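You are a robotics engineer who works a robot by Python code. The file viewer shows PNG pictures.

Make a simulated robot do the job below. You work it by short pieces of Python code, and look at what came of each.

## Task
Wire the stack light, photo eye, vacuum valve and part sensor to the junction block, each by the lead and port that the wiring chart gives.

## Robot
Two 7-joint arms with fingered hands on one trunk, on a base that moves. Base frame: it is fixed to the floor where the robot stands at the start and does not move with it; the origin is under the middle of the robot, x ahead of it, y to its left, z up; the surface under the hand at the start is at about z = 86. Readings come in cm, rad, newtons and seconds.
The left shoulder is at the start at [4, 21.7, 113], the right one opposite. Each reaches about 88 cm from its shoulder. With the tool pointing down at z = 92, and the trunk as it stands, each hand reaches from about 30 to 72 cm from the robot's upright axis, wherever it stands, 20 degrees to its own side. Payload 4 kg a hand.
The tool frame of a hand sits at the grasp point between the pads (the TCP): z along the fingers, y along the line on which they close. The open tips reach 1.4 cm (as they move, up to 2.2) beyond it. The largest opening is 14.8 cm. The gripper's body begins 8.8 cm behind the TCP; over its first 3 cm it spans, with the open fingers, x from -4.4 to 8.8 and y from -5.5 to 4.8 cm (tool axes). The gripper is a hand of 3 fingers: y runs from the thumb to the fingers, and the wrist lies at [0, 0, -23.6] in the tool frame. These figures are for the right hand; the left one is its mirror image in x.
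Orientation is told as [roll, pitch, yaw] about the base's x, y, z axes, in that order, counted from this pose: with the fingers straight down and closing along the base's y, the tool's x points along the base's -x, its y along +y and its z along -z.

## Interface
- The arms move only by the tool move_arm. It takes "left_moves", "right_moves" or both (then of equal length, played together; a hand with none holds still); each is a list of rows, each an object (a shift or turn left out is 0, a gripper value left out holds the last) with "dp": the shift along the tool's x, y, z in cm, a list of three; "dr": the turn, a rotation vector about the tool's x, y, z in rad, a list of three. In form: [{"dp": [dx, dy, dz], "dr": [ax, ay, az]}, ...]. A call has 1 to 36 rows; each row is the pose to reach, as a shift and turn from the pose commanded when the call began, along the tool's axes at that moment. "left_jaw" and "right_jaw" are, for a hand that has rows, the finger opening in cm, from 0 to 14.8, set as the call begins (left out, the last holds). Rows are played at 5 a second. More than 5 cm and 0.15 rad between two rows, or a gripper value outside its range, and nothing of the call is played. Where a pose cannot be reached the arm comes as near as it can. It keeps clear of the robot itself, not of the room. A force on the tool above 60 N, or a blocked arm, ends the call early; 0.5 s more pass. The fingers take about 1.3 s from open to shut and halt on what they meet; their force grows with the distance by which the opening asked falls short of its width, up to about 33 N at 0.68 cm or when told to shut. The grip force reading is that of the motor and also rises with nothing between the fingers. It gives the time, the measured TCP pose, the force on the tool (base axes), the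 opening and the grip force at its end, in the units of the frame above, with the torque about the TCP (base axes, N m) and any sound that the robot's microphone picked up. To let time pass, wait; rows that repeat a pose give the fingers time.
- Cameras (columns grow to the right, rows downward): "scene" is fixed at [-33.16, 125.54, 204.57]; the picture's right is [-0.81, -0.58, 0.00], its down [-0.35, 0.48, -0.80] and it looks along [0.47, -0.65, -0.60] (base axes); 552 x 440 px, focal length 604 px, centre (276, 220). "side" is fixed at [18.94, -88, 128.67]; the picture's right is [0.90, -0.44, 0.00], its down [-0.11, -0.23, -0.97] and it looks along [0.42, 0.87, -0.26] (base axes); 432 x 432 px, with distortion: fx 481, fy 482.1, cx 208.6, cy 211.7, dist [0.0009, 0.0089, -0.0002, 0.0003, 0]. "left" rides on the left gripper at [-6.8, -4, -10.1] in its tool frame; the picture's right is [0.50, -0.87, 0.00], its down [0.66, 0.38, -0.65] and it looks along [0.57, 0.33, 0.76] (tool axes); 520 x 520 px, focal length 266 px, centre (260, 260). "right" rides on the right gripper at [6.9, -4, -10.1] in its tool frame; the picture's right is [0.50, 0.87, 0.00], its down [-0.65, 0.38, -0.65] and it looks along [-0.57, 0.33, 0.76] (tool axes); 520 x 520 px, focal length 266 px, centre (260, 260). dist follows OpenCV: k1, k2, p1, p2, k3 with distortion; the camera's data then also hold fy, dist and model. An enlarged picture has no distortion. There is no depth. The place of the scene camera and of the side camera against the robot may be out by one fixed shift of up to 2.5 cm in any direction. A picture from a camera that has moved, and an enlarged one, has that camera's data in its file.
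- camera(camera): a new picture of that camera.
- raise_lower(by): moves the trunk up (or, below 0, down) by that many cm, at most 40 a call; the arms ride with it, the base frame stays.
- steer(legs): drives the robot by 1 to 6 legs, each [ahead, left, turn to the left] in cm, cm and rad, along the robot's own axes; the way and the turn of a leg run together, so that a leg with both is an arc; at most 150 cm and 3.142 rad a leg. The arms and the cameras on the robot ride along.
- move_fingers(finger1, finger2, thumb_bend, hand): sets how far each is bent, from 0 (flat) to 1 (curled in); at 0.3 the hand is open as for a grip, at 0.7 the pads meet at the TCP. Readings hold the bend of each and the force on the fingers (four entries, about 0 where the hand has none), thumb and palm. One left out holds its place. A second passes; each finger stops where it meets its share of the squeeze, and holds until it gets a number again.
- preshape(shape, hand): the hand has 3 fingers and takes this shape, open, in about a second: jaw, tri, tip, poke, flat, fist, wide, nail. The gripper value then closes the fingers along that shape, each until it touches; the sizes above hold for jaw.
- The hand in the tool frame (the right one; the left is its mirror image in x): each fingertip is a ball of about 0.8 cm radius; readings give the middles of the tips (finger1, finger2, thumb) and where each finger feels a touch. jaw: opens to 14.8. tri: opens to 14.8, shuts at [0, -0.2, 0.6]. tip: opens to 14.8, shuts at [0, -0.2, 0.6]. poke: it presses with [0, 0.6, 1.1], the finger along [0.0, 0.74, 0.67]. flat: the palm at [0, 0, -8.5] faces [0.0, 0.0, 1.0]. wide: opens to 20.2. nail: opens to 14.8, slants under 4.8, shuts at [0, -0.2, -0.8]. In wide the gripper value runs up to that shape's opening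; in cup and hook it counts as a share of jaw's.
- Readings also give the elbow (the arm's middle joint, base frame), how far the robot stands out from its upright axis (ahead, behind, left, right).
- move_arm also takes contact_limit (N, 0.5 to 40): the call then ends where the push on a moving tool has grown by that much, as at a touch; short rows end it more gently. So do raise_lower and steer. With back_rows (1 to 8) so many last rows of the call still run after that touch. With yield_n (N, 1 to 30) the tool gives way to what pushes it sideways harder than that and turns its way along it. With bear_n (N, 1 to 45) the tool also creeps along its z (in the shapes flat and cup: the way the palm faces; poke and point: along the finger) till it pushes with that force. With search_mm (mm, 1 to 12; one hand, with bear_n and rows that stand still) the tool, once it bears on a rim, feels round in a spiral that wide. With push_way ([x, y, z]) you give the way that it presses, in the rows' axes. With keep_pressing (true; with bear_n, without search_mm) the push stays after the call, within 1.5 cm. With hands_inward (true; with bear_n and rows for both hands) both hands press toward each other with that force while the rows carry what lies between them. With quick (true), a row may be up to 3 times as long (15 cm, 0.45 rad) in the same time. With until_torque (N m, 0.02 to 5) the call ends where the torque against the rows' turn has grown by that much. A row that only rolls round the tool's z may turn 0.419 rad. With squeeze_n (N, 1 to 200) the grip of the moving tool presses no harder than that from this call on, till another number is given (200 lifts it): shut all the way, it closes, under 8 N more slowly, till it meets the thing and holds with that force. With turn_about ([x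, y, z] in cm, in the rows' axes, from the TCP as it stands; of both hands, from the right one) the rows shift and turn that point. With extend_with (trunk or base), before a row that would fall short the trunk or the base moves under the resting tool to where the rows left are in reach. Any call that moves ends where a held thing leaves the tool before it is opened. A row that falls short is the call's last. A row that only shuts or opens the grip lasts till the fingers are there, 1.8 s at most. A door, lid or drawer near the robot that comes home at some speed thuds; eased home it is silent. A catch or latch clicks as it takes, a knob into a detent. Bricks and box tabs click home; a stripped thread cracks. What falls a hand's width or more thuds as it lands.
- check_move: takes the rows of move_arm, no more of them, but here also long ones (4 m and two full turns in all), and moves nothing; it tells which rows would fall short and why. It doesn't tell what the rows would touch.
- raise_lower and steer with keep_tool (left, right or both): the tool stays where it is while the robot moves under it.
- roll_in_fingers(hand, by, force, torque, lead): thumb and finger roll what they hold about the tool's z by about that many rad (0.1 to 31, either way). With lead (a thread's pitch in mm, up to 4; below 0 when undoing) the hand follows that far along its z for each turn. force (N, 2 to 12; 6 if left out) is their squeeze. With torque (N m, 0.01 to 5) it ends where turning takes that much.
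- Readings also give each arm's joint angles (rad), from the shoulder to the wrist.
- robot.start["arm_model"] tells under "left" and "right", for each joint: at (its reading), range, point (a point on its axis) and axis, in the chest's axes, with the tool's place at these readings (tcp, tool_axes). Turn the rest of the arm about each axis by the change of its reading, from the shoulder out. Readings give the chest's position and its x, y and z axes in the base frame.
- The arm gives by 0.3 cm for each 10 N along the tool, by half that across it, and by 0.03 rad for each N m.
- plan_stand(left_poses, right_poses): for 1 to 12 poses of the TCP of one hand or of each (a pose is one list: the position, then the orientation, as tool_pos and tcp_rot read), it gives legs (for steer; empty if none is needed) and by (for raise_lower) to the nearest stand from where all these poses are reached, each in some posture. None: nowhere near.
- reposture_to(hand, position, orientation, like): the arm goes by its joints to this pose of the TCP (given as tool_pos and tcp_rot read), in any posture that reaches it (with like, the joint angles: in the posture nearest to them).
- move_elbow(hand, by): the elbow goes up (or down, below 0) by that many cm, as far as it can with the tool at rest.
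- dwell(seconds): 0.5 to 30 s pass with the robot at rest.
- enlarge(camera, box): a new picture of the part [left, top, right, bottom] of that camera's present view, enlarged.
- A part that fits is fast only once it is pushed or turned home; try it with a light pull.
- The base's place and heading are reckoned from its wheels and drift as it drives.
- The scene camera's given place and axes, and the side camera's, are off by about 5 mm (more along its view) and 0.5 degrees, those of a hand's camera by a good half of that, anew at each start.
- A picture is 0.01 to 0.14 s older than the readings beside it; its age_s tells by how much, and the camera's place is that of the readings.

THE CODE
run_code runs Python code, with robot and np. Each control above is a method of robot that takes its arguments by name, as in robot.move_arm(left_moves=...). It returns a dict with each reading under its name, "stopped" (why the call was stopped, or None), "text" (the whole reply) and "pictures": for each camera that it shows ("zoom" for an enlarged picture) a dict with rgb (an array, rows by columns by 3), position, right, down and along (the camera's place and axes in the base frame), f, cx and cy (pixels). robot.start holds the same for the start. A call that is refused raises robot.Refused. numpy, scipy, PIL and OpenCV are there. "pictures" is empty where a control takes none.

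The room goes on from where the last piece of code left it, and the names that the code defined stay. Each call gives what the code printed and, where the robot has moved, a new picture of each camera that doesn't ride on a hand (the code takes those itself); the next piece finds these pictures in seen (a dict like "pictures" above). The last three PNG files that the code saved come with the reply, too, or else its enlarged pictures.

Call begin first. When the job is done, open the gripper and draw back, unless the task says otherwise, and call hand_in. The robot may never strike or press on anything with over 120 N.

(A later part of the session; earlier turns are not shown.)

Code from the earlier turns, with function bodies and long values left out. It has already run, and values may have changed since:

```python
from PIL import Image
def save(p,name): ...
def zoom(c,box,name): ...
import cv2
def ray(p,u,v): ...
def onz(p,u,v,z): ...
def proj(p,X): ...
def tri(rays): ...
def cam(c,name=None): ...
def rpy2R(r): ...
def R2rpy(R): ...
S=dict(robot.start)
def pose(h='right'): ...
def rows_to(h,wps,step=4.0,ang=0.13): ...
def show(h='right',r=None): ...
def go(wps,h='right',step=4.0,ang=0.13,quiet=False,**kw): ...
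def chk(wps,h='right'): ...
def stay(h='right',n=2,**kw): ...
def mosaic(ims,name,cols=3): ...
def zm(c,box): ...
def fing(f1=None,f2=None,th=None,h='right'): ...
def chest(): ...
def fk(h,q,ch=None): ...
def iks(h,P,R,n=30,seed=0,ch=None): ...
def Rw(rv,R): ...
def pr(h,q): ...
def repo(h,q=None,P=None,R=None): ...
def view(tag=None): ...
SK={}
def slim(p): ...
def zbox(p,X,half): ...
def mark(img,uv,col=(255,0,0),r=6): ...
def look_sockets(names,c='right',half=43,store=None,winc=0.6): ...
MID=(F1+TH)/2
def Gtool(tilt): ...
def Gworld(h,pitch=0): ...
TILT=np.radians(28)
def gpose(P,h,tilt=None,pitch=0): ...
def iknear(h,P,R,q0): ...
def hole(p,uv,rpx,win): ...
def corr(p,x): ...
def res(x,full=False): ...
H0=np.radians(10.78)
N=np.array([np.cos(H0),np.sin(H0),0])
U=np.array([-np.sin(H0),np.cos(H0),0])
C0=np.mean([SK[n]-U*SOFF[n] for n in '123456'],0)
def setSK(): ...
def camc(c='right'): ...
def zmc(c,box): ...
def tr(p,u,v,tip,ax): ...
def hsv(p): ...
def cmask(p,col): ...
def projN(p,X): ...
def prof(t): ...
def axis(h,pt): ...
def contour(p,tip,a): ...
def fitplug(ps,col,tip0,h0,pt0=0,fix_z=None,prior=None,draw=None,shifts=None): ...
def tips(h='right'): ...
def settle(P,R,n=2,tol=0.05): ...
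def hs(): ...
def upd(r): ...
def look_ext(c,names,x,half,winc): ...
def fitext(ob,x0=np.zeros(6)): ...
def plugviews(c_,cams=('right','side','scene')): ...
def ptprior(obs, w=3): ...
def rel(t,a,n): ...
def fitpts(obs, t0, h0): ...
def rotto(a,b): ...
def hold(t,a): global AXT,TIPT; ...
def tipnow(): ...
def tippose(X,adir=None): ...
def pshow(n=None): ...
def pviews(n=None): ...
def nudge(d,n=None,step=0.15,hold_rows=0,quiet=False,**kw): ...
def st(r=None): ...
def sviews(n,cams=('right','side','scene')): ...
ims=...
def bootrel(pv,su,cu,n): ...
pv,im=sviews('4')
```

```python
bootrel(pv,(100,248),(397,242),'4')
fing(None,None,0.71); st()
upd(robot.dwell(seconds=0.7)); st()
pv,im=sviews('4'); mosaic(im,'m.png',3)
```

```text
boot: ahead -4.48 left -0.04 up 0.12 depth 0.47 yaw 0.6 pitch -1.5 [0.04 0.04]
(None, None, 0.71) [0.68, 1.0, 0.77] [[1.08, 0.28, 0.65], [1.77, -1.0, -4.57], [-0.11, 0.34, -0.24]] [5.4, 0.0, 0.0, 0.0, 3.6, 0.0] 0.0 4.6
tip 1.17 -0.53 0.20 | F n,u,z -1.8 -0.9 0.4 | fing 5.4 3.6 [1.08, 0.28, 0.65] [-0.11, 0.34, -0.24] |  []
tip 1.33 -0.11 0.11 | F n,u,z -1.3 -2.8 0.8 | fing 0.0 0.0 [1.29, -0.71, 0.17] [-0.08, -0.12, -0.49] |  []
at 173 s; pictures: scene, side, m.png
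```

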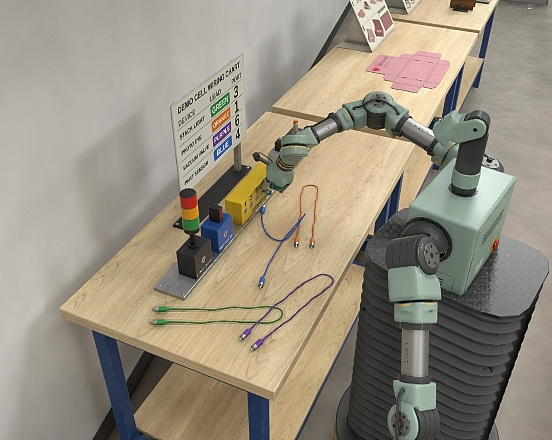

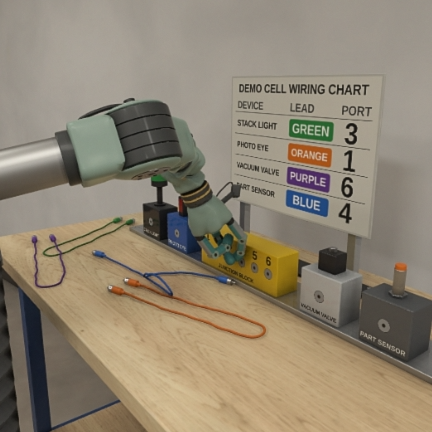

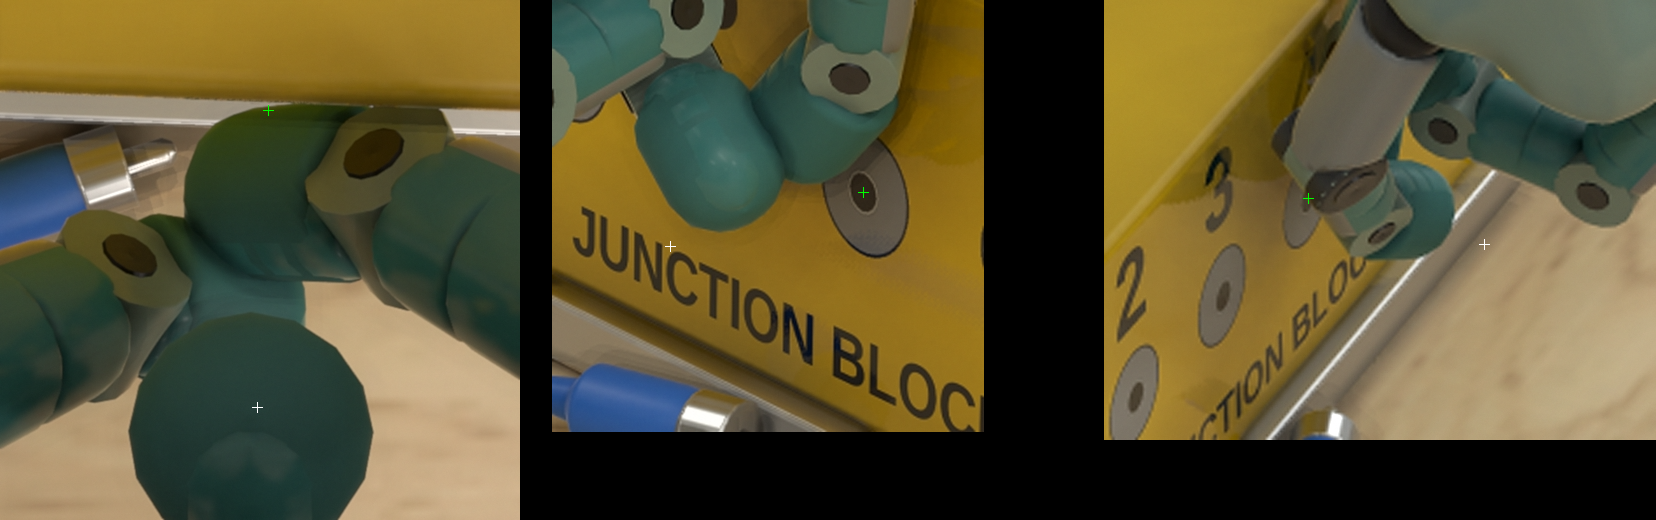

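```python
nudge(-N*4+np.array([0,0,3]),step=1.0)
fing(0.6,None,0.55); fing(0.52,None,0.48); upd(robot.dwell(seconds=0.5)); hs()
go([gpose(SK['3']-N*9+[0,0,9],H0)]); stay(n=1)
p=camc(); save(p,'r.png')
save(zm('scene',[215,160,345,290]),'z1.png')
```

```text
tip -2.73 -0.32 2.99 | F n,u,z 0.6 -0.9 -0.8 | fing 0.1 0.1 [1.34, -0.72, 0.09] [0.01, -0.13, 0.07] |  []
(0.6, None, 0.55) [0.6, 1.0, 0.41] [[2.28, 1.27, 0.64], [1.77, -1.0, -4.57], [0.01, -2.79, 0.11]] [0.1, 0.0, 0.1, 0.0, 0.0, 0.0] 3.24 0.1
(0.52, None, 0.48) [0.52, 1.0, 0.39] [[3.62, 2.09, 0.52], [1.77, -1.0, -4.57], [-0.02, -4.04, 0.11]] [0.0, 0.0, 0.0, 0.0, 0.0, 0.0] 5.52 0.0
[0.52, 1.0, 0.41] [[3.62, 2.09, 0.52], [1.77, -1.0, -4.57], [0.01, -3.83, 0.03]] [0.1, 0.0, 0.1, 0.0, 0.0, 0.1] None g 0.1 F [-0.13, 0.16, 0.4] tips z [96.23 95.42]
right pos [57.38, -2.47, 100.48] rot [-0.117, 0.511, 2.702] F [0.1, -1.0, -0.8] w 5.4 g 0.1 stop None t 178.8
at 179 s; pictures: scene, side, r.png, z1.png
```

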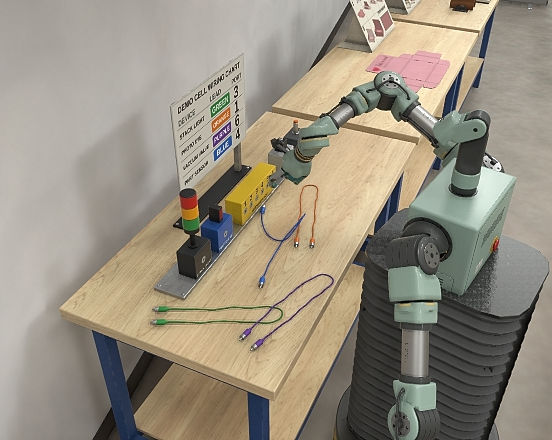

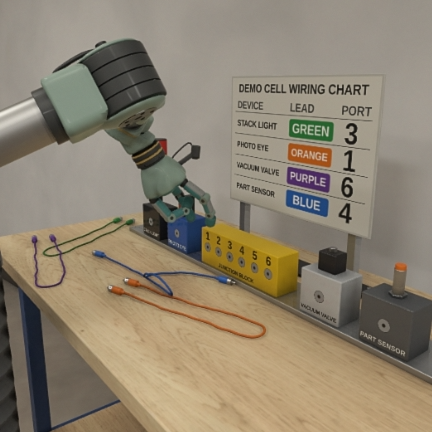

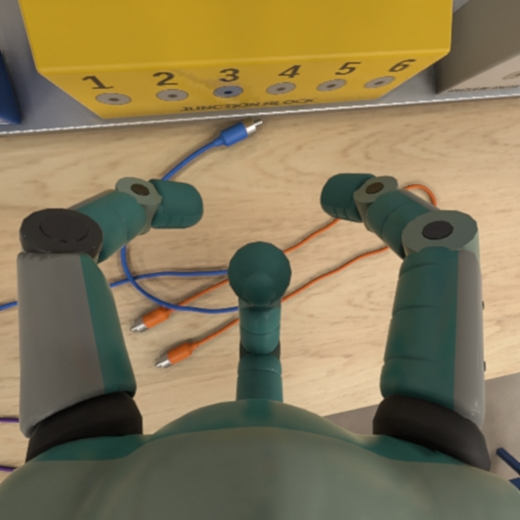

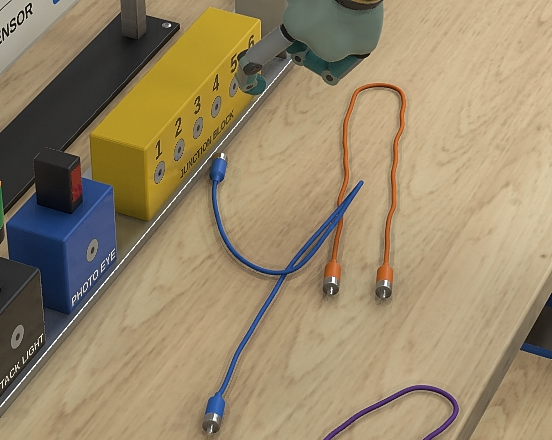

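```python
def rc(X): d=np.array(X)-C0; return np.array([-(d@N),d@U,X[2]])   # d (in front of face), s, z
def W(d,s,z): X=C0-N*d+U*s; X[2]=z; return X
def findplug(col,tip_uv,boot_uv,p,draw='m.png'):
    t0=onz(p,*tip_uv,86.7); b0=onz(p,*boot_uv,86.7); h=np.arctan2(*(t0-b0)[1::-1])
    d=(t0-p['position'])@p['along']; z=zmc('right',zbox(p,t0-axis(h,0)*2.5,int(np.clip(4*p['f']/d,30,90))))
    return fitplug([z],col,t0,h,fix_z=86.7,draw=draw)
t,a=findplug('blue',(262,122),(213,144),p)
print(rc(t),rc(t-a*3.1),rc(t-a*4.95))
print('rail edge',rc(onz(p,262,113,86.6)),rc(onz(p,100,124,86.6)))
o,d=ray(p,245,63); X=o+d*((C0-o)@N)/(d@N); print('block top',rc(X))
for uv in [(190,157),(163,180),(123,250),(135,285),(170,306)]: print(rc(onz(p,*uv,86.3)))
```

```text
fit tip [66.68 -4.22 86.7 ] head -61.5 pitch 0.0 med res 0.022 n [49]
[ 1.05 -1.22 86.7 ] [ 1.99  1.74 86.7 ] [ 2.55  3.5  86.7 ]
rail edge [ 0.2  -1.31 86.6 ] [ 0.07 12.94 86.6 ]
block top [-0.    1.15 95.63]
[ 3.38  5.87 86.3 ]
[ 5.16  8.68 86.3 ]
[11.18 13.6  86.3 ]
[14.82 13.26 86.3 ]
[17.6  10.36 86.3 ]
at 179 s; pictures: m.png
```

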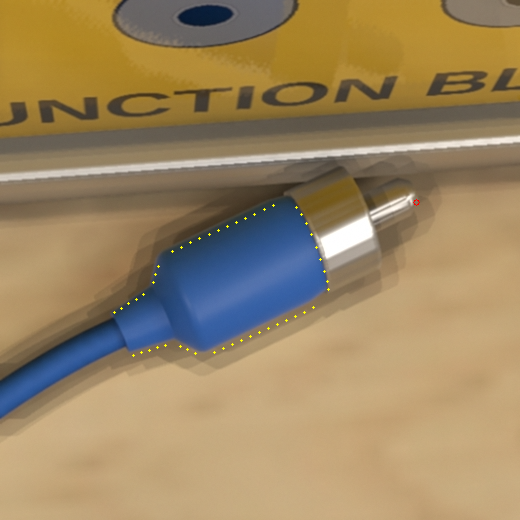

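```python
def extplug(c,tip_uv,boot_uv,p=None):
    p=p or camc(c); t0=onz(p,*tip_uv,86.7); b0=onz(p,*boot_uv,86.7); return t0,np.arctan2(*(t0-b0)[1::-1])
def refit(col,t,h,draw='m.png'):
    p=camc(); d=(t-p['position'])@p['along']; z=zmc('right',zbox(p,t-axis(h,0)*2.3,int(np.clip(3.6*p['f']/d,30,90))))
    t,a=fitplug([z],col,t,h,fix_z=86.7,draw=draw); return t,np.arctan2(a[1],a[0]),p
zc=zmc('scene',[215,160,345,290])
t,h=extplug('scene',(211,433),(219,389),zc); print(t,np.degrees(h),rc(t))
go([gpose(W(14,12,102),1.0),gpose(t-axis(h,0)*3.3+[0,0,7],h)]); stay(n=1)
t,h,p=refit('blue',t,h); save(p,'r.png')
```

```text
[43.58 28.39 86.7 ] 119.89750249217406 [17.64 35.14 86.7 ]
right pos [45.3, 24.66, 93.41] rot [-0.118, 0.513, -1.682] F [0.4, -1.3, 0.8] w 5.4 g 0.0 stop None t 183.1
fit tip [43.57 28.46 86.7 ] head 118.5 pitch 0.0 med res 0.022 n [49]
at 184 s; pictures: scene, side, m.png, r.png
```

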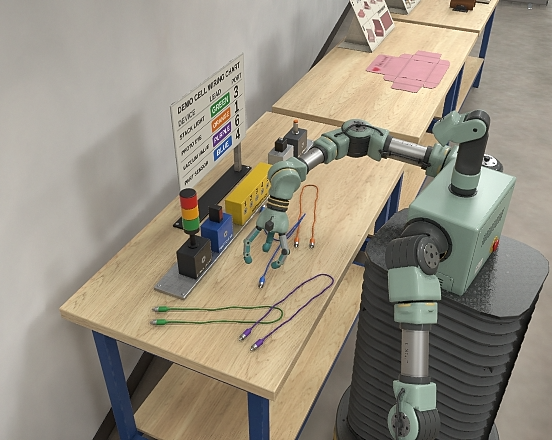

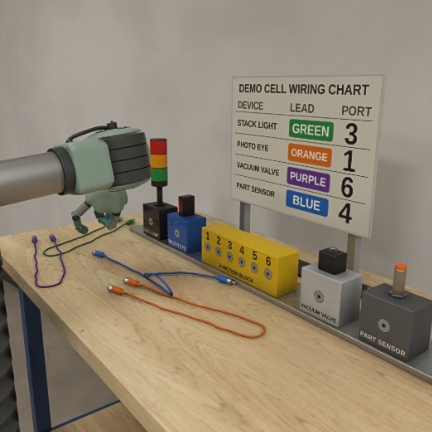

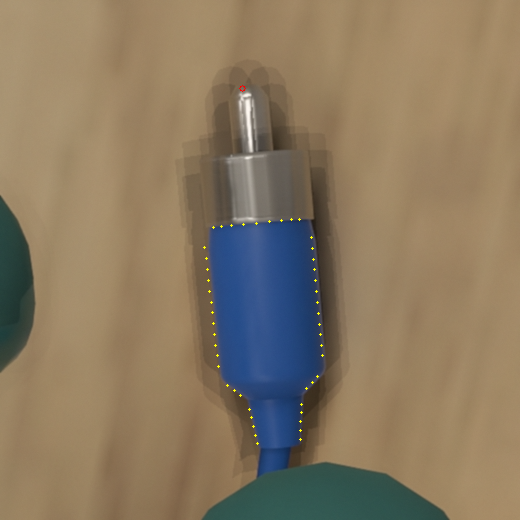

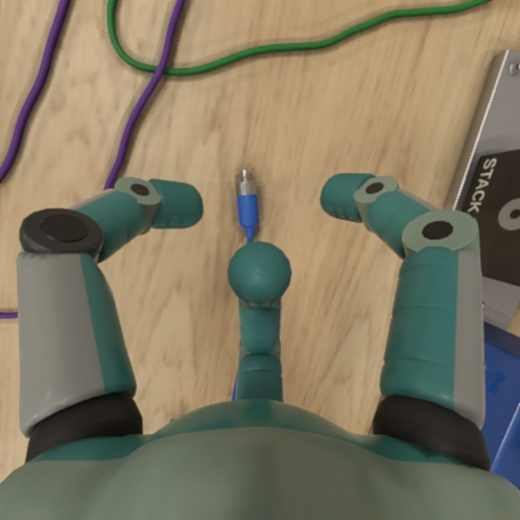

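```python
def descend(col,t,h,TP=3.3,tilt=None):
    fing(0.615,None,0.59)
    G=t-axis(h,0)*TP
    go([gpose(G+[0,0,3],h,tilt)],quiet=True); go([gpose(G+[0,0,1.4],h,tilt)],quiet=True); stay(n=1)
    t,h,p=refit(col,t,h); G=t-axis(h,0)*TP
    go([gpose(G+[0,0,0.7],h,tilt)],quiet=True)
    r=nudge([0,0,-1.1],step=0.08,contact_limit=2.0,quiet=True); show(); hs()
    nudge([0,0,0.2],n=1,hold_rows=2,quiet=True); fing(0.615,None,0.59); hs()
    p=camc(); save(zmc('right',zbox(p,t-axis(h,0)*2.5,65)),'z1.png')
    return t,h
def close_lift(f1=0.70,th=0.68,dz=2.5):
    fing(f1,None,th); hs()
    nudge([0,0,dz],step=0.5,hold_rows=2,quiet=True); hs()
    P,R=pose(); p=camc(); z=zmc('right',zbox(p,P+R@MID+R@Gtool(TILT)[:,0]*0.7,65)); save(z,'z2.png')
t,h=descend('blue',t,h)
```

```text
(0.615, None, 0.59) [0.61, 1.0, 0.6] [[2.17, 1.21, 0.59], [1.77, -1.0, -4.57], [-0.01, -2.15, -0.03]] [0.0, 0.1, 0.1, 0.1, 0.0, 0.0] 2.51 0.1
fit tip [43.62 28.53 86.7 ] head 118.0 pitch 0.0 med res 0.014 n [40]
right pos [45.43, 24.96, 86.75] rot [-0.104, 0.51, -1.701] F [-0.2, -0.1, 0.7] w 2.45 g 0.0 stop stopped in row 6 (right hand): the force on the tool changed by as much as was asked; the commanded pose now lies on the row's line, as far along as the tool got t 189.6
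[0.61, 1.0, 0.6] [[2.17, 1.21, 0.59], [1.77, -1.0, -4.57], [0.08, -1.89, -0.22]] [0.0, 0.0, 0.1, 0.0, 0.0, 0.1] None g 0.0 F None tips z [87.19 87.15]
(0.615, None, 0.59) [0.61, 1.0, 0.61] [[2.17, 1.21, 0.59], [1.77, -1.0, -4.57], [-0.05, -1.95, -0.01]] [0.0, 0.1, 0.1, 0.1, 0.0, 0.0] 2.51 0.1
[0.61, 1.0, 0.61] [[2.17, 1.21, 0.59], [1.77, -1.0, -4.57], [-0.05, -1.95, -0.01]] [0.0, 0.1, 0.1, 0.1, 0.0, 0.0] None g 0.1 F [-0.24, 0.09, 0.29] tips z [87.31 87.03]
at 191 s; pictures: scene, side, m.png, z1.png
```

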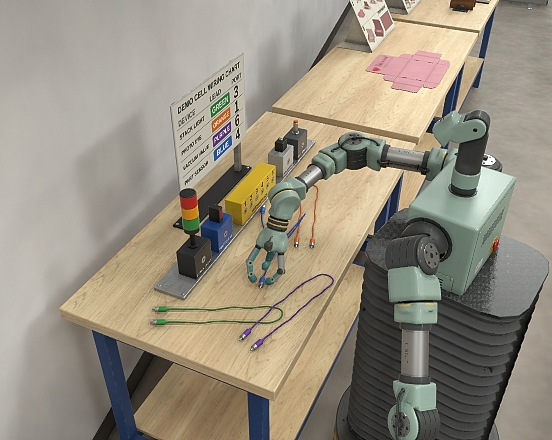

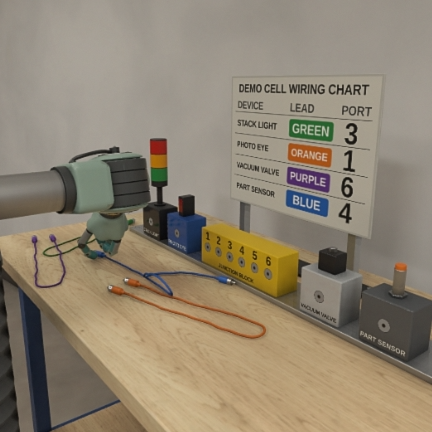

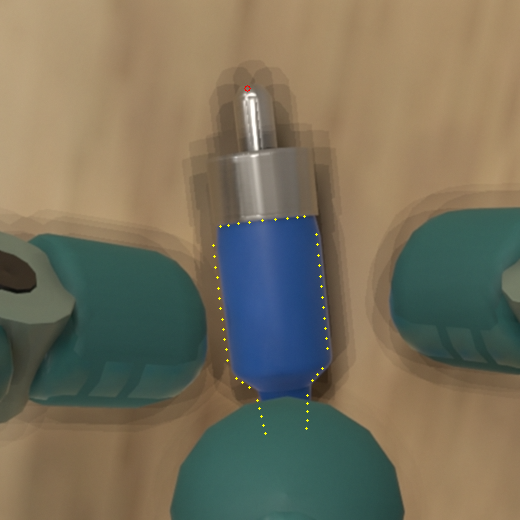

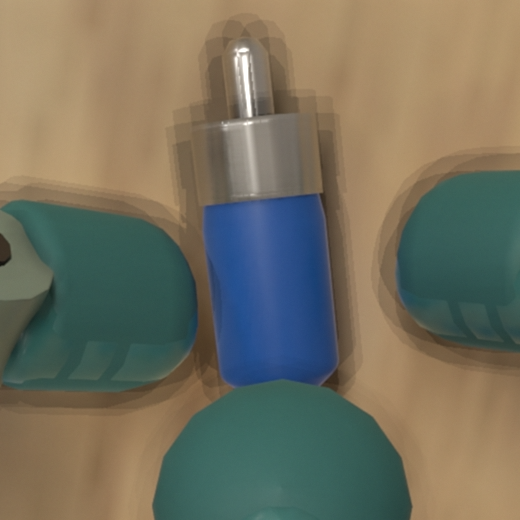

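```python
left=np.array([-np.sin(h),np.cos(h),0])
nudge(left*0.2+[0,0,-0.1],n=1,hold_rows=2,quiet=True); show(); hs()
close_lift()
```

```text
right pos [45.44, 24.89, 86.96] rot [-0.103, 0.51, -1.701] F [0.2, 0.4, -0.2] w 2.51 g 0.1 stop None t 192.0
[0.61, 1.0, 0.61] [[2.17, 1.21, 0.59], [1.77, -1.0, -4.57], [-0.05, -1.95, -0.01]] [0.1, 0.0, 0.1, 0.1, 0.0, 0.0] None g 0.1 F [0.28, -0.41, -0.44] tips z [87.4  87.12]
(0.7, None, 0.68) [0.6, 1.0, 0.7] [[1.82, 1.3, 1.16], [1.77, -1.0, -4.57], [-0.03, -0.23, -0.19]] [14.4, 0.0, 0.0, 0.0, 10.3, 0.1] 1.38 12.0
[0.6, 1.0, 0.7] [[1.82, 1.3, 1.16], [1.77, -1.0, -4.57], [-0.03, -0.23, -0.19]] [14.4, 0.0, 0.0, 0.0, 10.3, 0.1] [[1.55, 1.3, 1.39], None, [0.52, 0.14, 0.72]] g 12.0 F [-0.77, -0.49, 2.73] tips z [86.94 87.34]
[0.71, 1.0, 0.68] [[0.39, 0.18, 0.67], [1.77, -1.0, -4.57], [-0.01, -0.81, 0.22]] [0.0, 0.1, 0.0, 0.1, 0.0, 0.0] None g 0.1 F None tips z [88.31 88.6 ]
at 195 s; pictures: scene, side, z2.png
```

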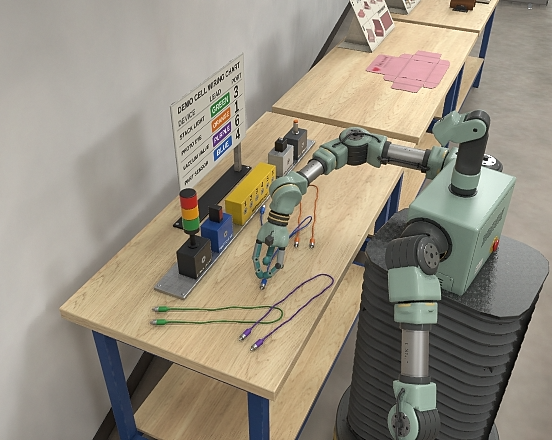

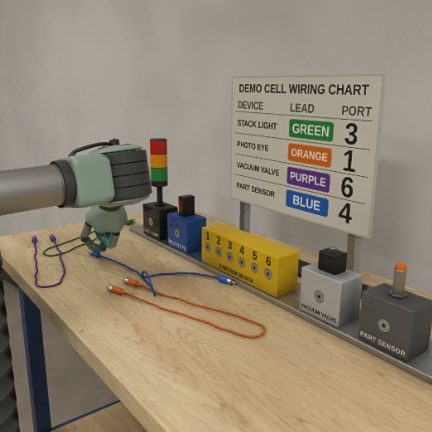

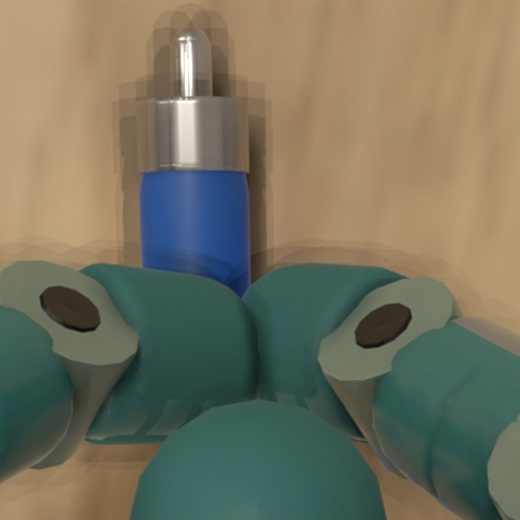

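```python
nudge([0,0,9],step=2,quiet=True)
fing(0.55,None,0.5); fing(0.45,0.6,None); fing(None,0.45,None)
fing(None,None,0.64); upd(robot.dwell(seconds=0.7)); hs()
fing(None,1.0,None); upd(robot.dwell(seconds=1)); hs()
fing(0.6,None,None); upd(robot.dwell(seconds=0.7)); hs()
P,R=pose(); pv=plugviews(P+[0,0,2]); mosaic([v['rgb'] for v in pv],'m.png',3)
```

```text
(0.55, None, 0.5) [0.55, 1.0, 0.41] [[2.99, 1.68, 0.62], [1.77, -1.0, -4.57], [0.03, -3.6, 0.15]] [0.0, 0.0, 0.1, 0.0, 0.0, 0.0] 4.72 0.0
(0.45, 0.6, None) [0.45, 0.66, 0.5] [[4.73, 2.73, 0.59], [-1.7, 1.04, 0.08], [0.06, -3.41, -0.1]] [0.1, 0.0, 0.0, 0.0, 0.0, 0.0] 6.21 0.1
(None, 0.45, None) [0.45, 0.45, 0.5] [[4.73, 2.73, 0.59], [-4.7, 2.71, 0.6], [-0.09, -4.51, 0.59]] [0.0, 0.0, 0.0, 0.0, 0.1, 0.0] 7.11 0.1
(None, None, 0.64) [0.45, 0.45, 0.64] [[4.73, 2.73, 0.59], [-4.7, 2.71, 0.6], [-0.05, -1.94, 0.56]] [0.1, 0.1, 0.0, 0.0, 0.1, 0.0] 5.08 0.0
[0.45, 0.45, 0.64] [[4.73, 2.73, 0.59], [-4.7, 2.71, 0.6], [-0.05, -1.94, 0.56]] [0.0, 0.0, 0.0, 0.1, 0.0, 0.1] None g 0.0 F [0.08, -0.48, 0.06] tips z [99.36 97.49]
(None, 1.0, None) [0.45, 0.87, 0.64] [[4.73, 2.73, 0.59], [1.03, -0.78, -2.33], [-0.05, -1.94, 0.56]] [0.0, 0.0, 0.1, 0.1, 0.1, 0.1] 5.07 0.1
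[0.45, 1.0, 0.66] [[4.73, 2.73, 0.59], [1.81, -0.98, -4.47], [0.0, -1.29, 0.05]] [0.1, 0.1, 0.1, 0.0, 0.1, 0.1] None g 0.1 F [0.2, -0.38, 0.33] tips z [99.36 97.9 ]
(0.6, None, None) [0.6, 1.0, 0.66] [[2.36, 1.28, 0.56], [1.81, -0.98, -4.47], [0.02, -1.23, -0.17]] [0.0, 0.0, 0.0, 0.0, 0.1, 0.0] 1.92 0.0
[0.6, 1.0, 0.66] [[2.36, 1.28, 0.56], [1.81, -0.98, -4.47], [-0.05, -1.23, 0.04]] [0.0, 0.0, 0.0, 0.0, 0.0, 0.0] None g 0.1 F [-0.14, -0.16, -0.02] tips z [98.37 97.88]
at 206 s; pictures: scene, side, m.png
```

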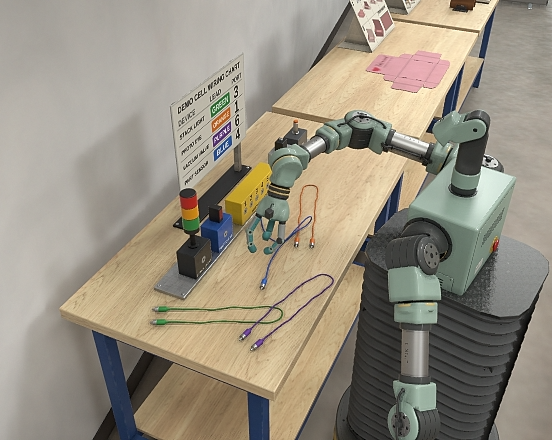

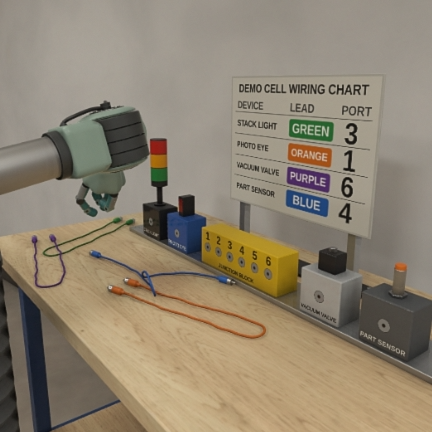

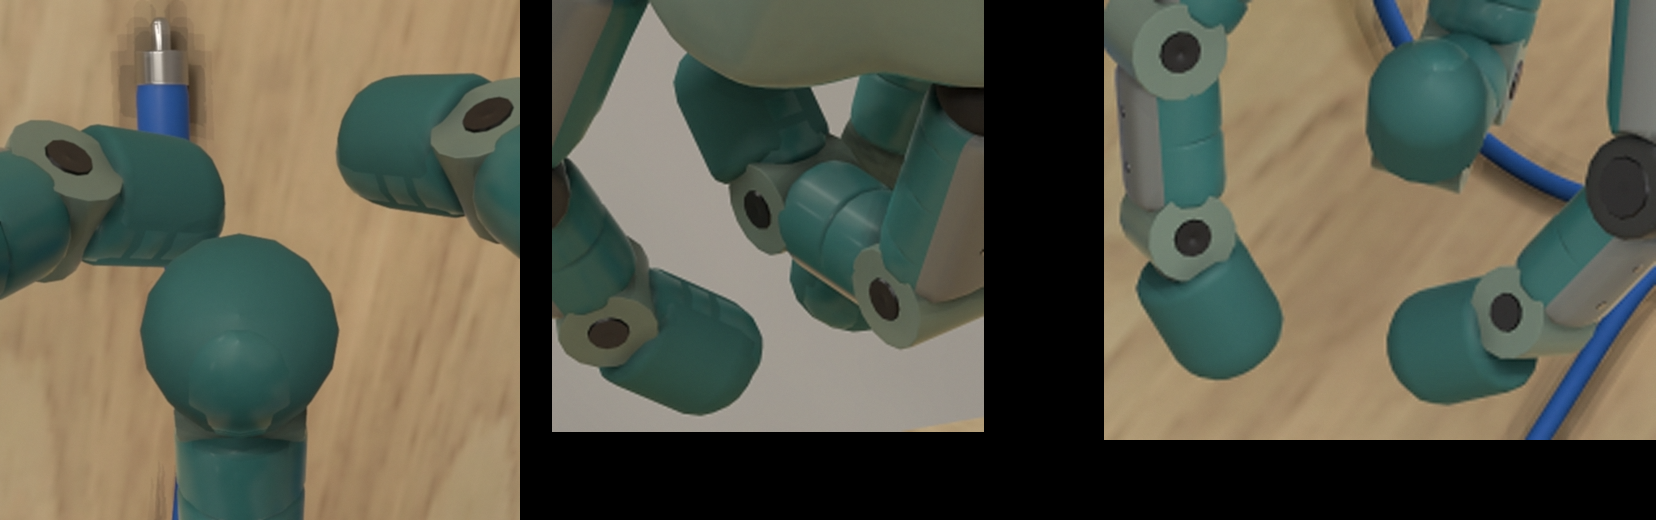

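```python
fing(0.55,None,0.5); upd(robot.dwell(seconds=0.5))
t,h,p=refit('blue',t,h)
def descend(col,t,h,TP=3.25,tilt=None):
    fing(0.615,None,0.59)
    G=t-axis(h,0)*TP
    go([gpose(G+[0,0,3],h,tilt)],quiet=True); go([gpose(G+[0,0,1.6],h,tilt)],quiet=True); stay(n=1)
    t,h,p=refit(col,t,h); G=t-axis(h,0)*TP
    P,R=gpose(G+[0,0,0.6],h,tilt); go([(P,R)],quiet=True); stay(n=1)
    fing(0.635,None,0.605)
    P1,_=pose(); d=P-P1; d[2]=86.72-P1[2]
    nudge(d,step=0.15,hold_rows=3,quiet=True); show(); hs()
    p=camc(); save(zmc('right',zbox(p,t-axis(h,0)*2.5,65)),'z1.png')
    return t,h
t,h=descend('blue',t,h)
```

```text
(0.55, None, 0.5) [0.55, 1.0, 0.4] [[3.12, 1.81, 0.7], [1.81, -0.98, -4.47], [-0.04, -3.61, 0.09]] [0.0, 0.1, 0.1, 0.0, 0.1, 0.0] 4.72 0.1
fit tip [43.08 28.92 86.7 ] head 111.8 pitch 0.0 med res 0.020 n [49]
(0.615, None, 0.59) [0.61, 1.0, 0.61] [[2.14, 1.2, 0.6], [1.81, -0.98, -4.47], [-0.03, -1.93, -0.01]] [0.1, 0.1, 0.0, 0.0, 0.0, 0.1] 2.46 0.0
fit tip [43.14 29.   86.7 ] head 111.4 pitch 0.0 med res 0.031 n [40]
(0.635, None, 0.605) [0.63, 1.0, 0.61] [[1.76, 1.14, 0.57], [1.81, -0.98, -4.47], [-0.09, -1.92, 0.03]] [0.0, 0.0, 0.1, 0.0, 0.1, 0.0] 2.05 0.1
right pos [44.54, 25.1, 86.79] rot [-0.112, 0.514, -1.819] F [0.8, 0.0, 1.4] w 1.99 g 0.1 stop None t 214.4
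[0.63, 1.0, 0.61] [[1.86, 1.03, 0.43], [1.81, -0.98, -4.47], [0.02, -1.83, -0.13]] [0.0, 0.1, 0.0, 0.0, 0.2, 0.1] [None, None, [-0.49, -1.48, 0.83]] g 0.1 F [-0.06, 0.12, 0.5] tips z [87.23 87.09]
at 214 s; pictures: scene, side, m.png, z1.png
```

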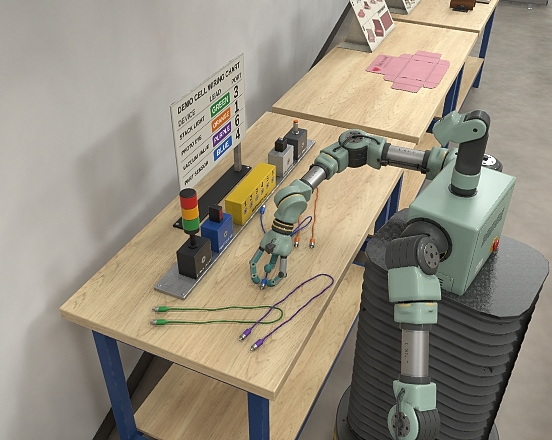

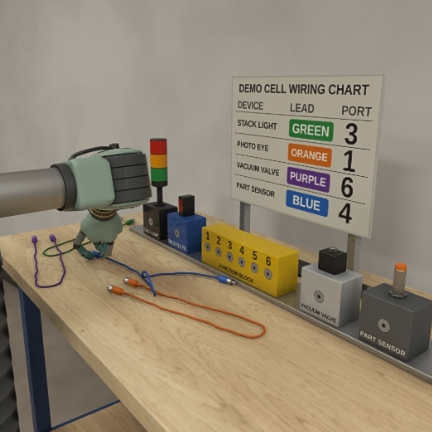

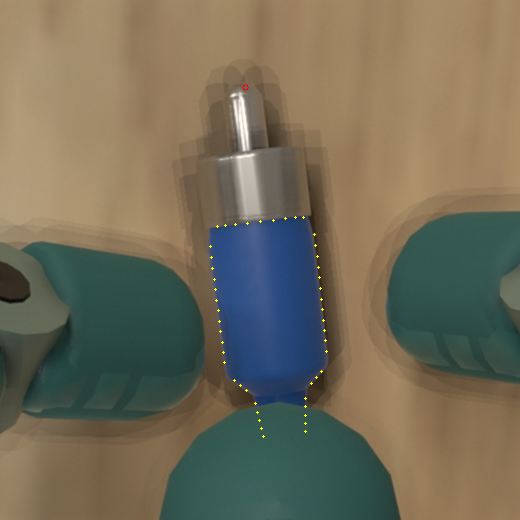

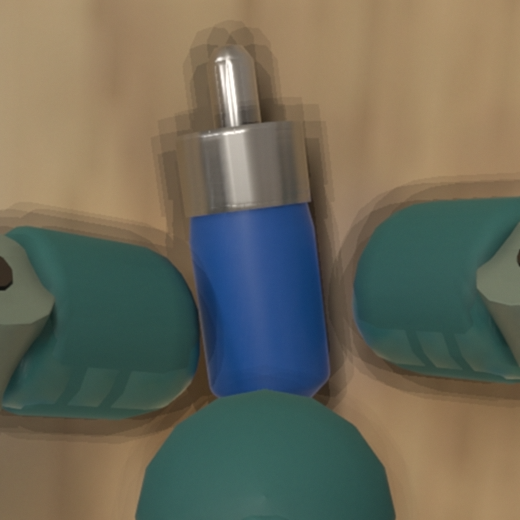

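```python
nudge([0,0,-0.12],n=1,hold_rows=2,quiet=True); show(); hs()
fing(0.66,None,0.63); hs()
p=camc(); i1=zmc('right',zbox(p,t-axis(h,0)*2.5,65))['rgb']
fing(0.70,None,0.655); upd(robot.dwell(seconds=0.5)); hs(); show()
p=camc(); i2=zmc('right',zbox(p,t-axis(h,0)*2.5,65))['rgb']
pc=camc('scene'); i3=zmc('scene',zbox(pc,t-axis(h,0)*2.5,14))['rgb']
mosaic([i1,i2,i3],'m.png',3)
```

```text
right pos [44.64, 25.22, 86.75] rot [-0.11, 0.517, -1.818] F [1.0, -0.9, 2.5] w 1.95 g 0.9 stop None t 215.7
[0.63, 1.0, 0.61] [[1.88, 0.99, 0.56], [1.81, -0.98, -4.47], [0.04, -1.84, -0.13]] [2.6, 0.0, 0.0, 0.0, 0.0, 0.0] [[1.46, 1.39, 1.52], None, None] g 0.9 F [0.8, -0.7, 2.19] tips z [87.1  87.06]
(0.66, None, 0.63) [0.64, 1.0, 0.62] [[1.55, 1.17, 0.47], [1.81, -0.98, -4.47], [-0.01, -1.05, -0.78]] [13.3, 0.0, 0.0, 0.1, 8.4, 0.0] 1.42 11.2
[0.64, 1.0, 0.62] [[1.55, 1.17, 0.47], [1.81, -0.98, -4.47], [-0.01, -1.05, -0.78]] [13.3, 0.0, 0.0, 0.1, 8.4, 0.0] [[1.15, 0.87, 0.7], None, [0.47, -0.56, 0.0]] g 11.2 F [0.47, 0.61, 5.96] tips z [87.14 87.66]
(0.7, None, 0.655) [0.67, 1.0, 0.63] [[0.78, 1.29, 0.55], [1.81, -0.98, -4.47], [-0.04, -1.42, -0.11]] [12.6, 0.0, 0.0, 0.0, 0.2, 0.1] 1.45 6.5
[0.67, 1.0, 0.65] [[0.68, 1.47, 0.56], [1.81, -0.98, -4.47], [-0.01, -0.94, -0.38]] [17.5, 0.0, 0.0, 0.0, 4.9, 0.1] [[0.41, 1.64, 1.34], None, [0.46, -0.55, 0.49]] g 11.4 F [0.33, 4.67, 12.94] tips z [87.04 87.7 ]
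right pos [44.62, 25.46, 87.3] rot [-0.094, 0.528, -1.807] F [-0.9, 4.5, 13.2] w 1.24 g 11.4 stop None t 221.3
at 222 s; pictures: scene, side, m.png
```

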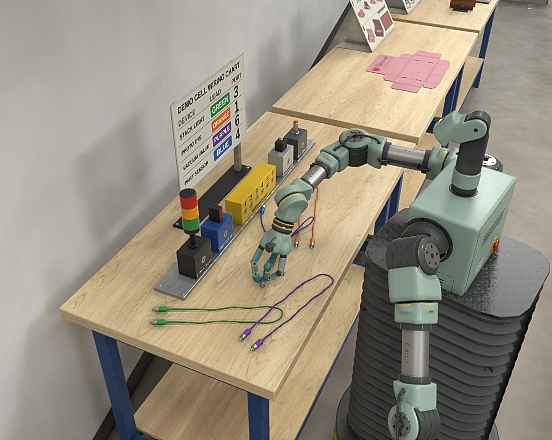

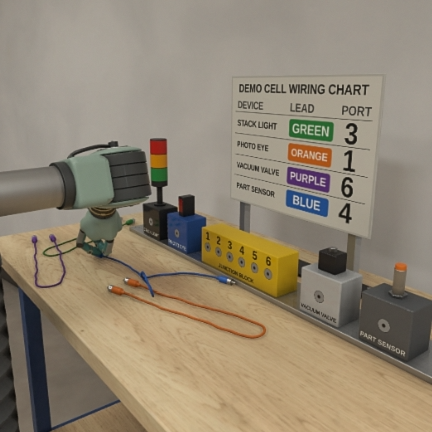

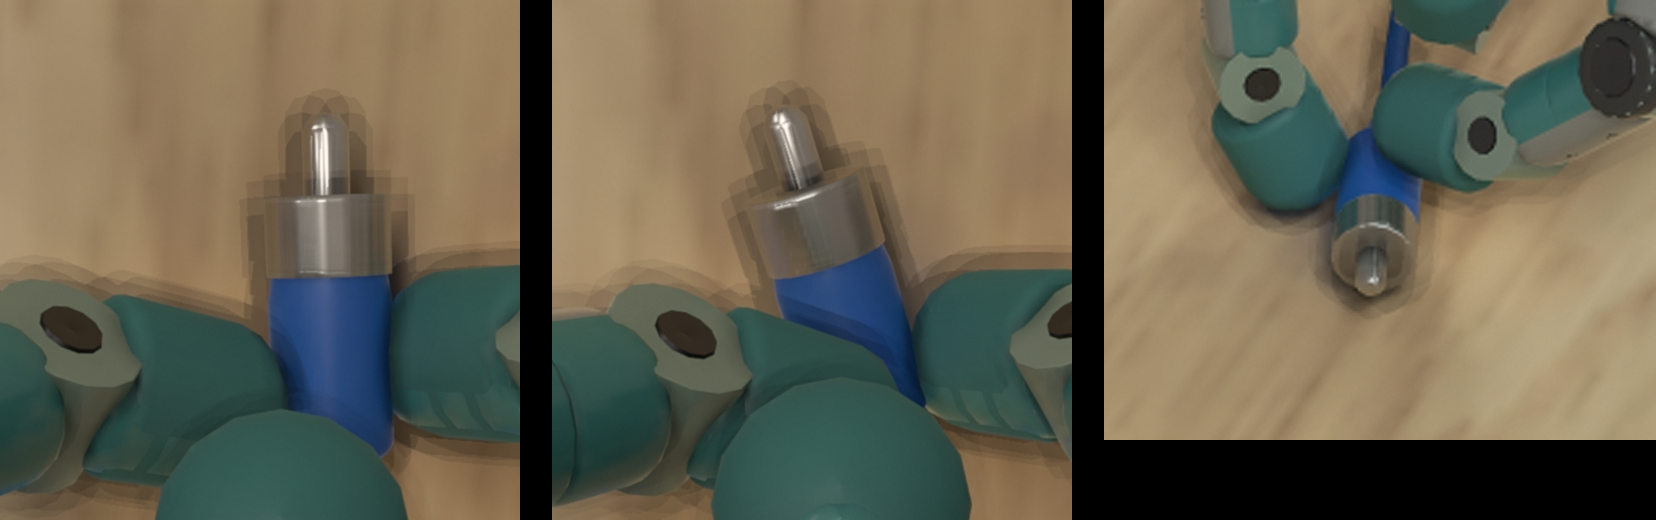

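```python
nudge([0,0,0.4],n=1,quiet=True)
fing(0.58,None,0.55)
nudge([0,0,9],step=2,quiet=True)
fing(0.45,None,0.4); fing(None,0.6,None); fing(None,0.45,None); fing(None,None,1.0); upd(robot.dwell(seconds=1)); fing(0.55,0.55,None)
MID=np.array([0,0.92,0.6]); TILT=np.radians(24)
def Gtool(tilt):
    a0=np.array([0,-1.,0]); w0=np.array([0,0,1.]); l=np.cross(w0,a0)
    return np.column_stack([np.cos(tilt)*a0+np.sin(tilt)*w0,l,np.cos(tilt)*w0-np.sin(tilt)*a0])
print(Gtool(TILT))
go([gpose(t-axis(h,0)*3.3+[0,0,7],h)]); stay(n=1); print(S['right_joint angles'])
p=camc(); save(p,'r.png')
```

```text
(0.58, None, 0.55) [0.57, 1.0, 0.56] [[2.81, 1.62, 0.67], [1.81, -0.98, -4.47], [-0.01, -2.83, 0.03]] [0.1, 0.0, 0.1, 0.0, 0.0, 0.0] 3.69 0.1
(0.45, None, 0.4) [0.45, 1.0, 0.35] [[4.68, 2.68, 0.58], [1.81, -0.98, -4.47], [-0.05, -5.28, 0.22]] [0.0, 0.0, 0.1, 0.0, 0.0, 0.0] 7.8 0.0
(None, 0.6, None) [0.45, 0.64, 0.43] [[4.68, 2.68, 0.58], [-1.8, 1.15, 0.2], [0.07, -5.92, 0.43]] [0.0, 0.0, 0.1, 0.1, 0.0, 0.0] 8.32 0.2
(None, 0.45, None) [0.45, 0.45, 0.42] [[4.68, 2.68, 0.58], [-4.65, 2.68, 0.56], [-0.04, -6.39, 0.63]] [0.1, 0.1, 0.0, 0.0, 0.0, 0.1] 8.68 0.1
(None, None, 1.0) [0.45, 0.45, 1.0] [[4.68, 2.68, 0.58], [-4.65, 2.68, 0.56], [0.05, 2.68, -3.28]] [0.0, 0.0, 0.0, 0.1, 0.1, 0.0] 4.61 0.1
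(0.55, 0.55, None) [0.55, 0.55, 1.0] [[3.04, 1.8, 0.57], [-3.14, 1.8, 0.56], [-0.01, 2.79, -3.81]] [0.0, 0.0, 0.0, 0.0, 0.0, 0.0] 3.96 0.0
[[ 0.    1.    0.  ]
 [-0.91  0.    0.41]
 [ 0.41 -0.    0.91]]
right pos [44.15, 26.5, 94.49] rot [-0.417, 0.002, -2.769] F [-0.1, 0.1, -0.5] w 3.97 g 0.0 stop None t 235.6
[1.73, -0.272, -1.709, 1.084, -1.478, 1.349, -1.056]
at 236 s; pictures: scene, side, r.png
```

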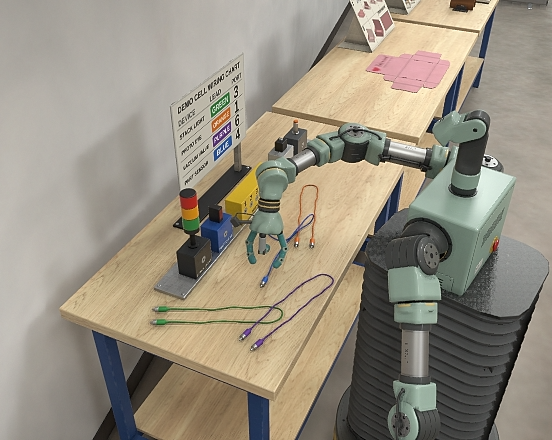

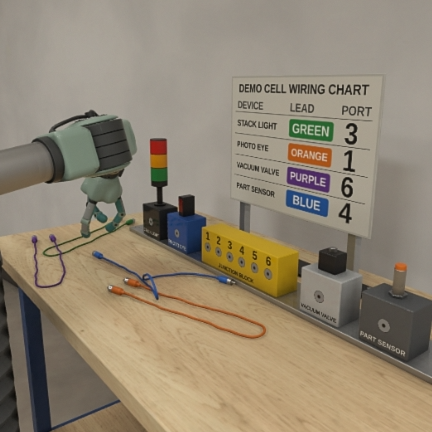

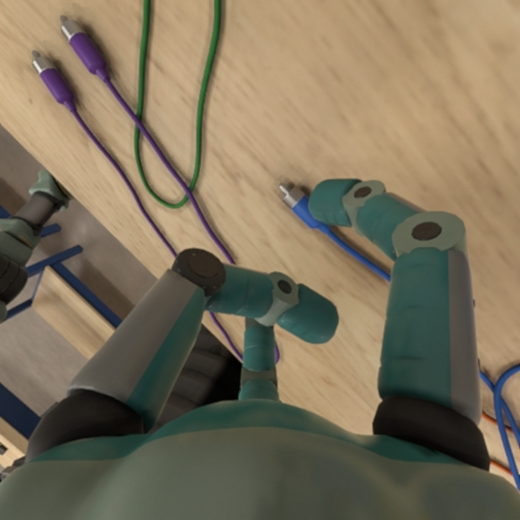

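```python
def hs():
    T=tips(); ff=S['right_finger forces']
    print('bend',S['right_bend'],'tips',S['right_fingertips'][:2],'ff',ff[:2],ff[4],'touch',S.get('right_touch'),'F',S.get('right_mean force'),'z',T[:2,2])
def fing(f1=None,f2=None,th=None,h='right',quiet=False):
    kw={}
    if f1 is not None: kw['finger1']=f1
    if f2 is not None: kw['finger2']=f2
    if th is not None: kw['thumb_bend']=th
    r=upd(robot.move_fingers(hand=h,**kw))
    if not quiet: hs()
    return r
fing(0.48,0.48)
t,h,p=refit('blue',t,h)
zc=plugviews(t-axis(h,0)*2.5,('scene',)); fitplug(zc,'blue',t,h,fix_z=86.7,draw='m2.png')
```

```text
bend [0.48, 0.48, 1.0] tips [[4.21, 2.45, 0.56], [-4.14, 2.47, 0.57]] ff [0.0, 0.0] 0.1 touch None F [-0.48, -0.16, 0.16] z [93.   92.95]
fit tip [43.84 28.2  86.7 ] head 103.7 pitch 0.0 med res 0.021 n [49]
fit tip [43.79 28.11 86.7 ] head 105.1 pitch 0.0 med res 0.019 n [39]
at 237 s; pictures: scene, side, m.png, m2.png
```

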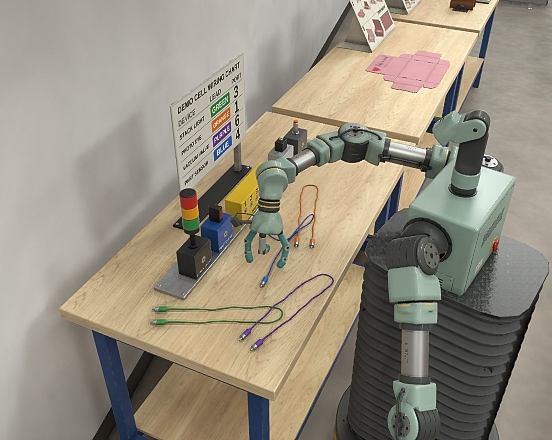

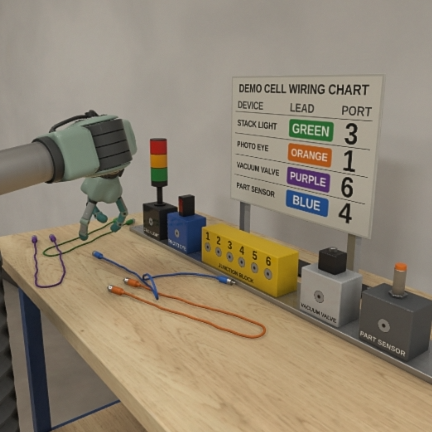

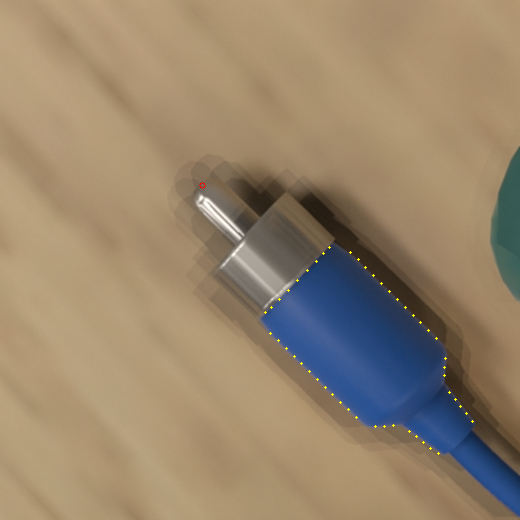

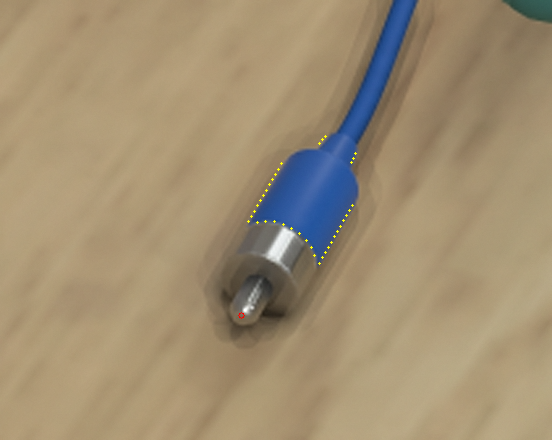

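```python
def descend(t,h,TP=3.2,tilt=None,op=0.62):
    fing(op,op,quiet=True)
    G=t-axis(h,0)*TP
    go([gpose(G+[0,0,3],h,tilt)],quiet=True); go([gpose(G+[0,0,1.0],h,tilt)],quiet=True); stay(n=1)
    P,R=gpose(G+[0,0,1.0],h,tilt); P1,_=pose(); d=P-P1
    if np.linalg.norm(d[:2])>0.1: nudge(d*[1,1,0],n=1,hold_rows=1,quiet=True)
    r=nudge([0,0,-1.0],step=0.08,contact_limit=2.0,quiet=True); show(); hs()
    pv=plugviews(t-axis(h,0)*2.5); mosaic([v['rgb'] for v in pv],'m.png',3)
descend(t,h)
```

```text
right pos [44.41, 25.77, 88.01] rot [-0.42, 0.0, -2.902] F [-0.5, 0.8, 2.3] w 3.64 g 0.5 stop stopped in row 11 (right hand): the force on the tool changed by as much as was asked; the commanded pose now lies on the row's line, as far along as the tool got t 243.1
bend [0.62, 0.62, 1.0] tips [[2.02, 1.13, 0.64], [-1.92, 1.17, 0.58]] ff [0.6, 0.4] 0.0 touch [[1.62, 1.54, 1.46], [-1.66, 1.52, 1.42], None] F None z [86.96 87.  ]
at 243 s; pictures: scene, side, m.png
```

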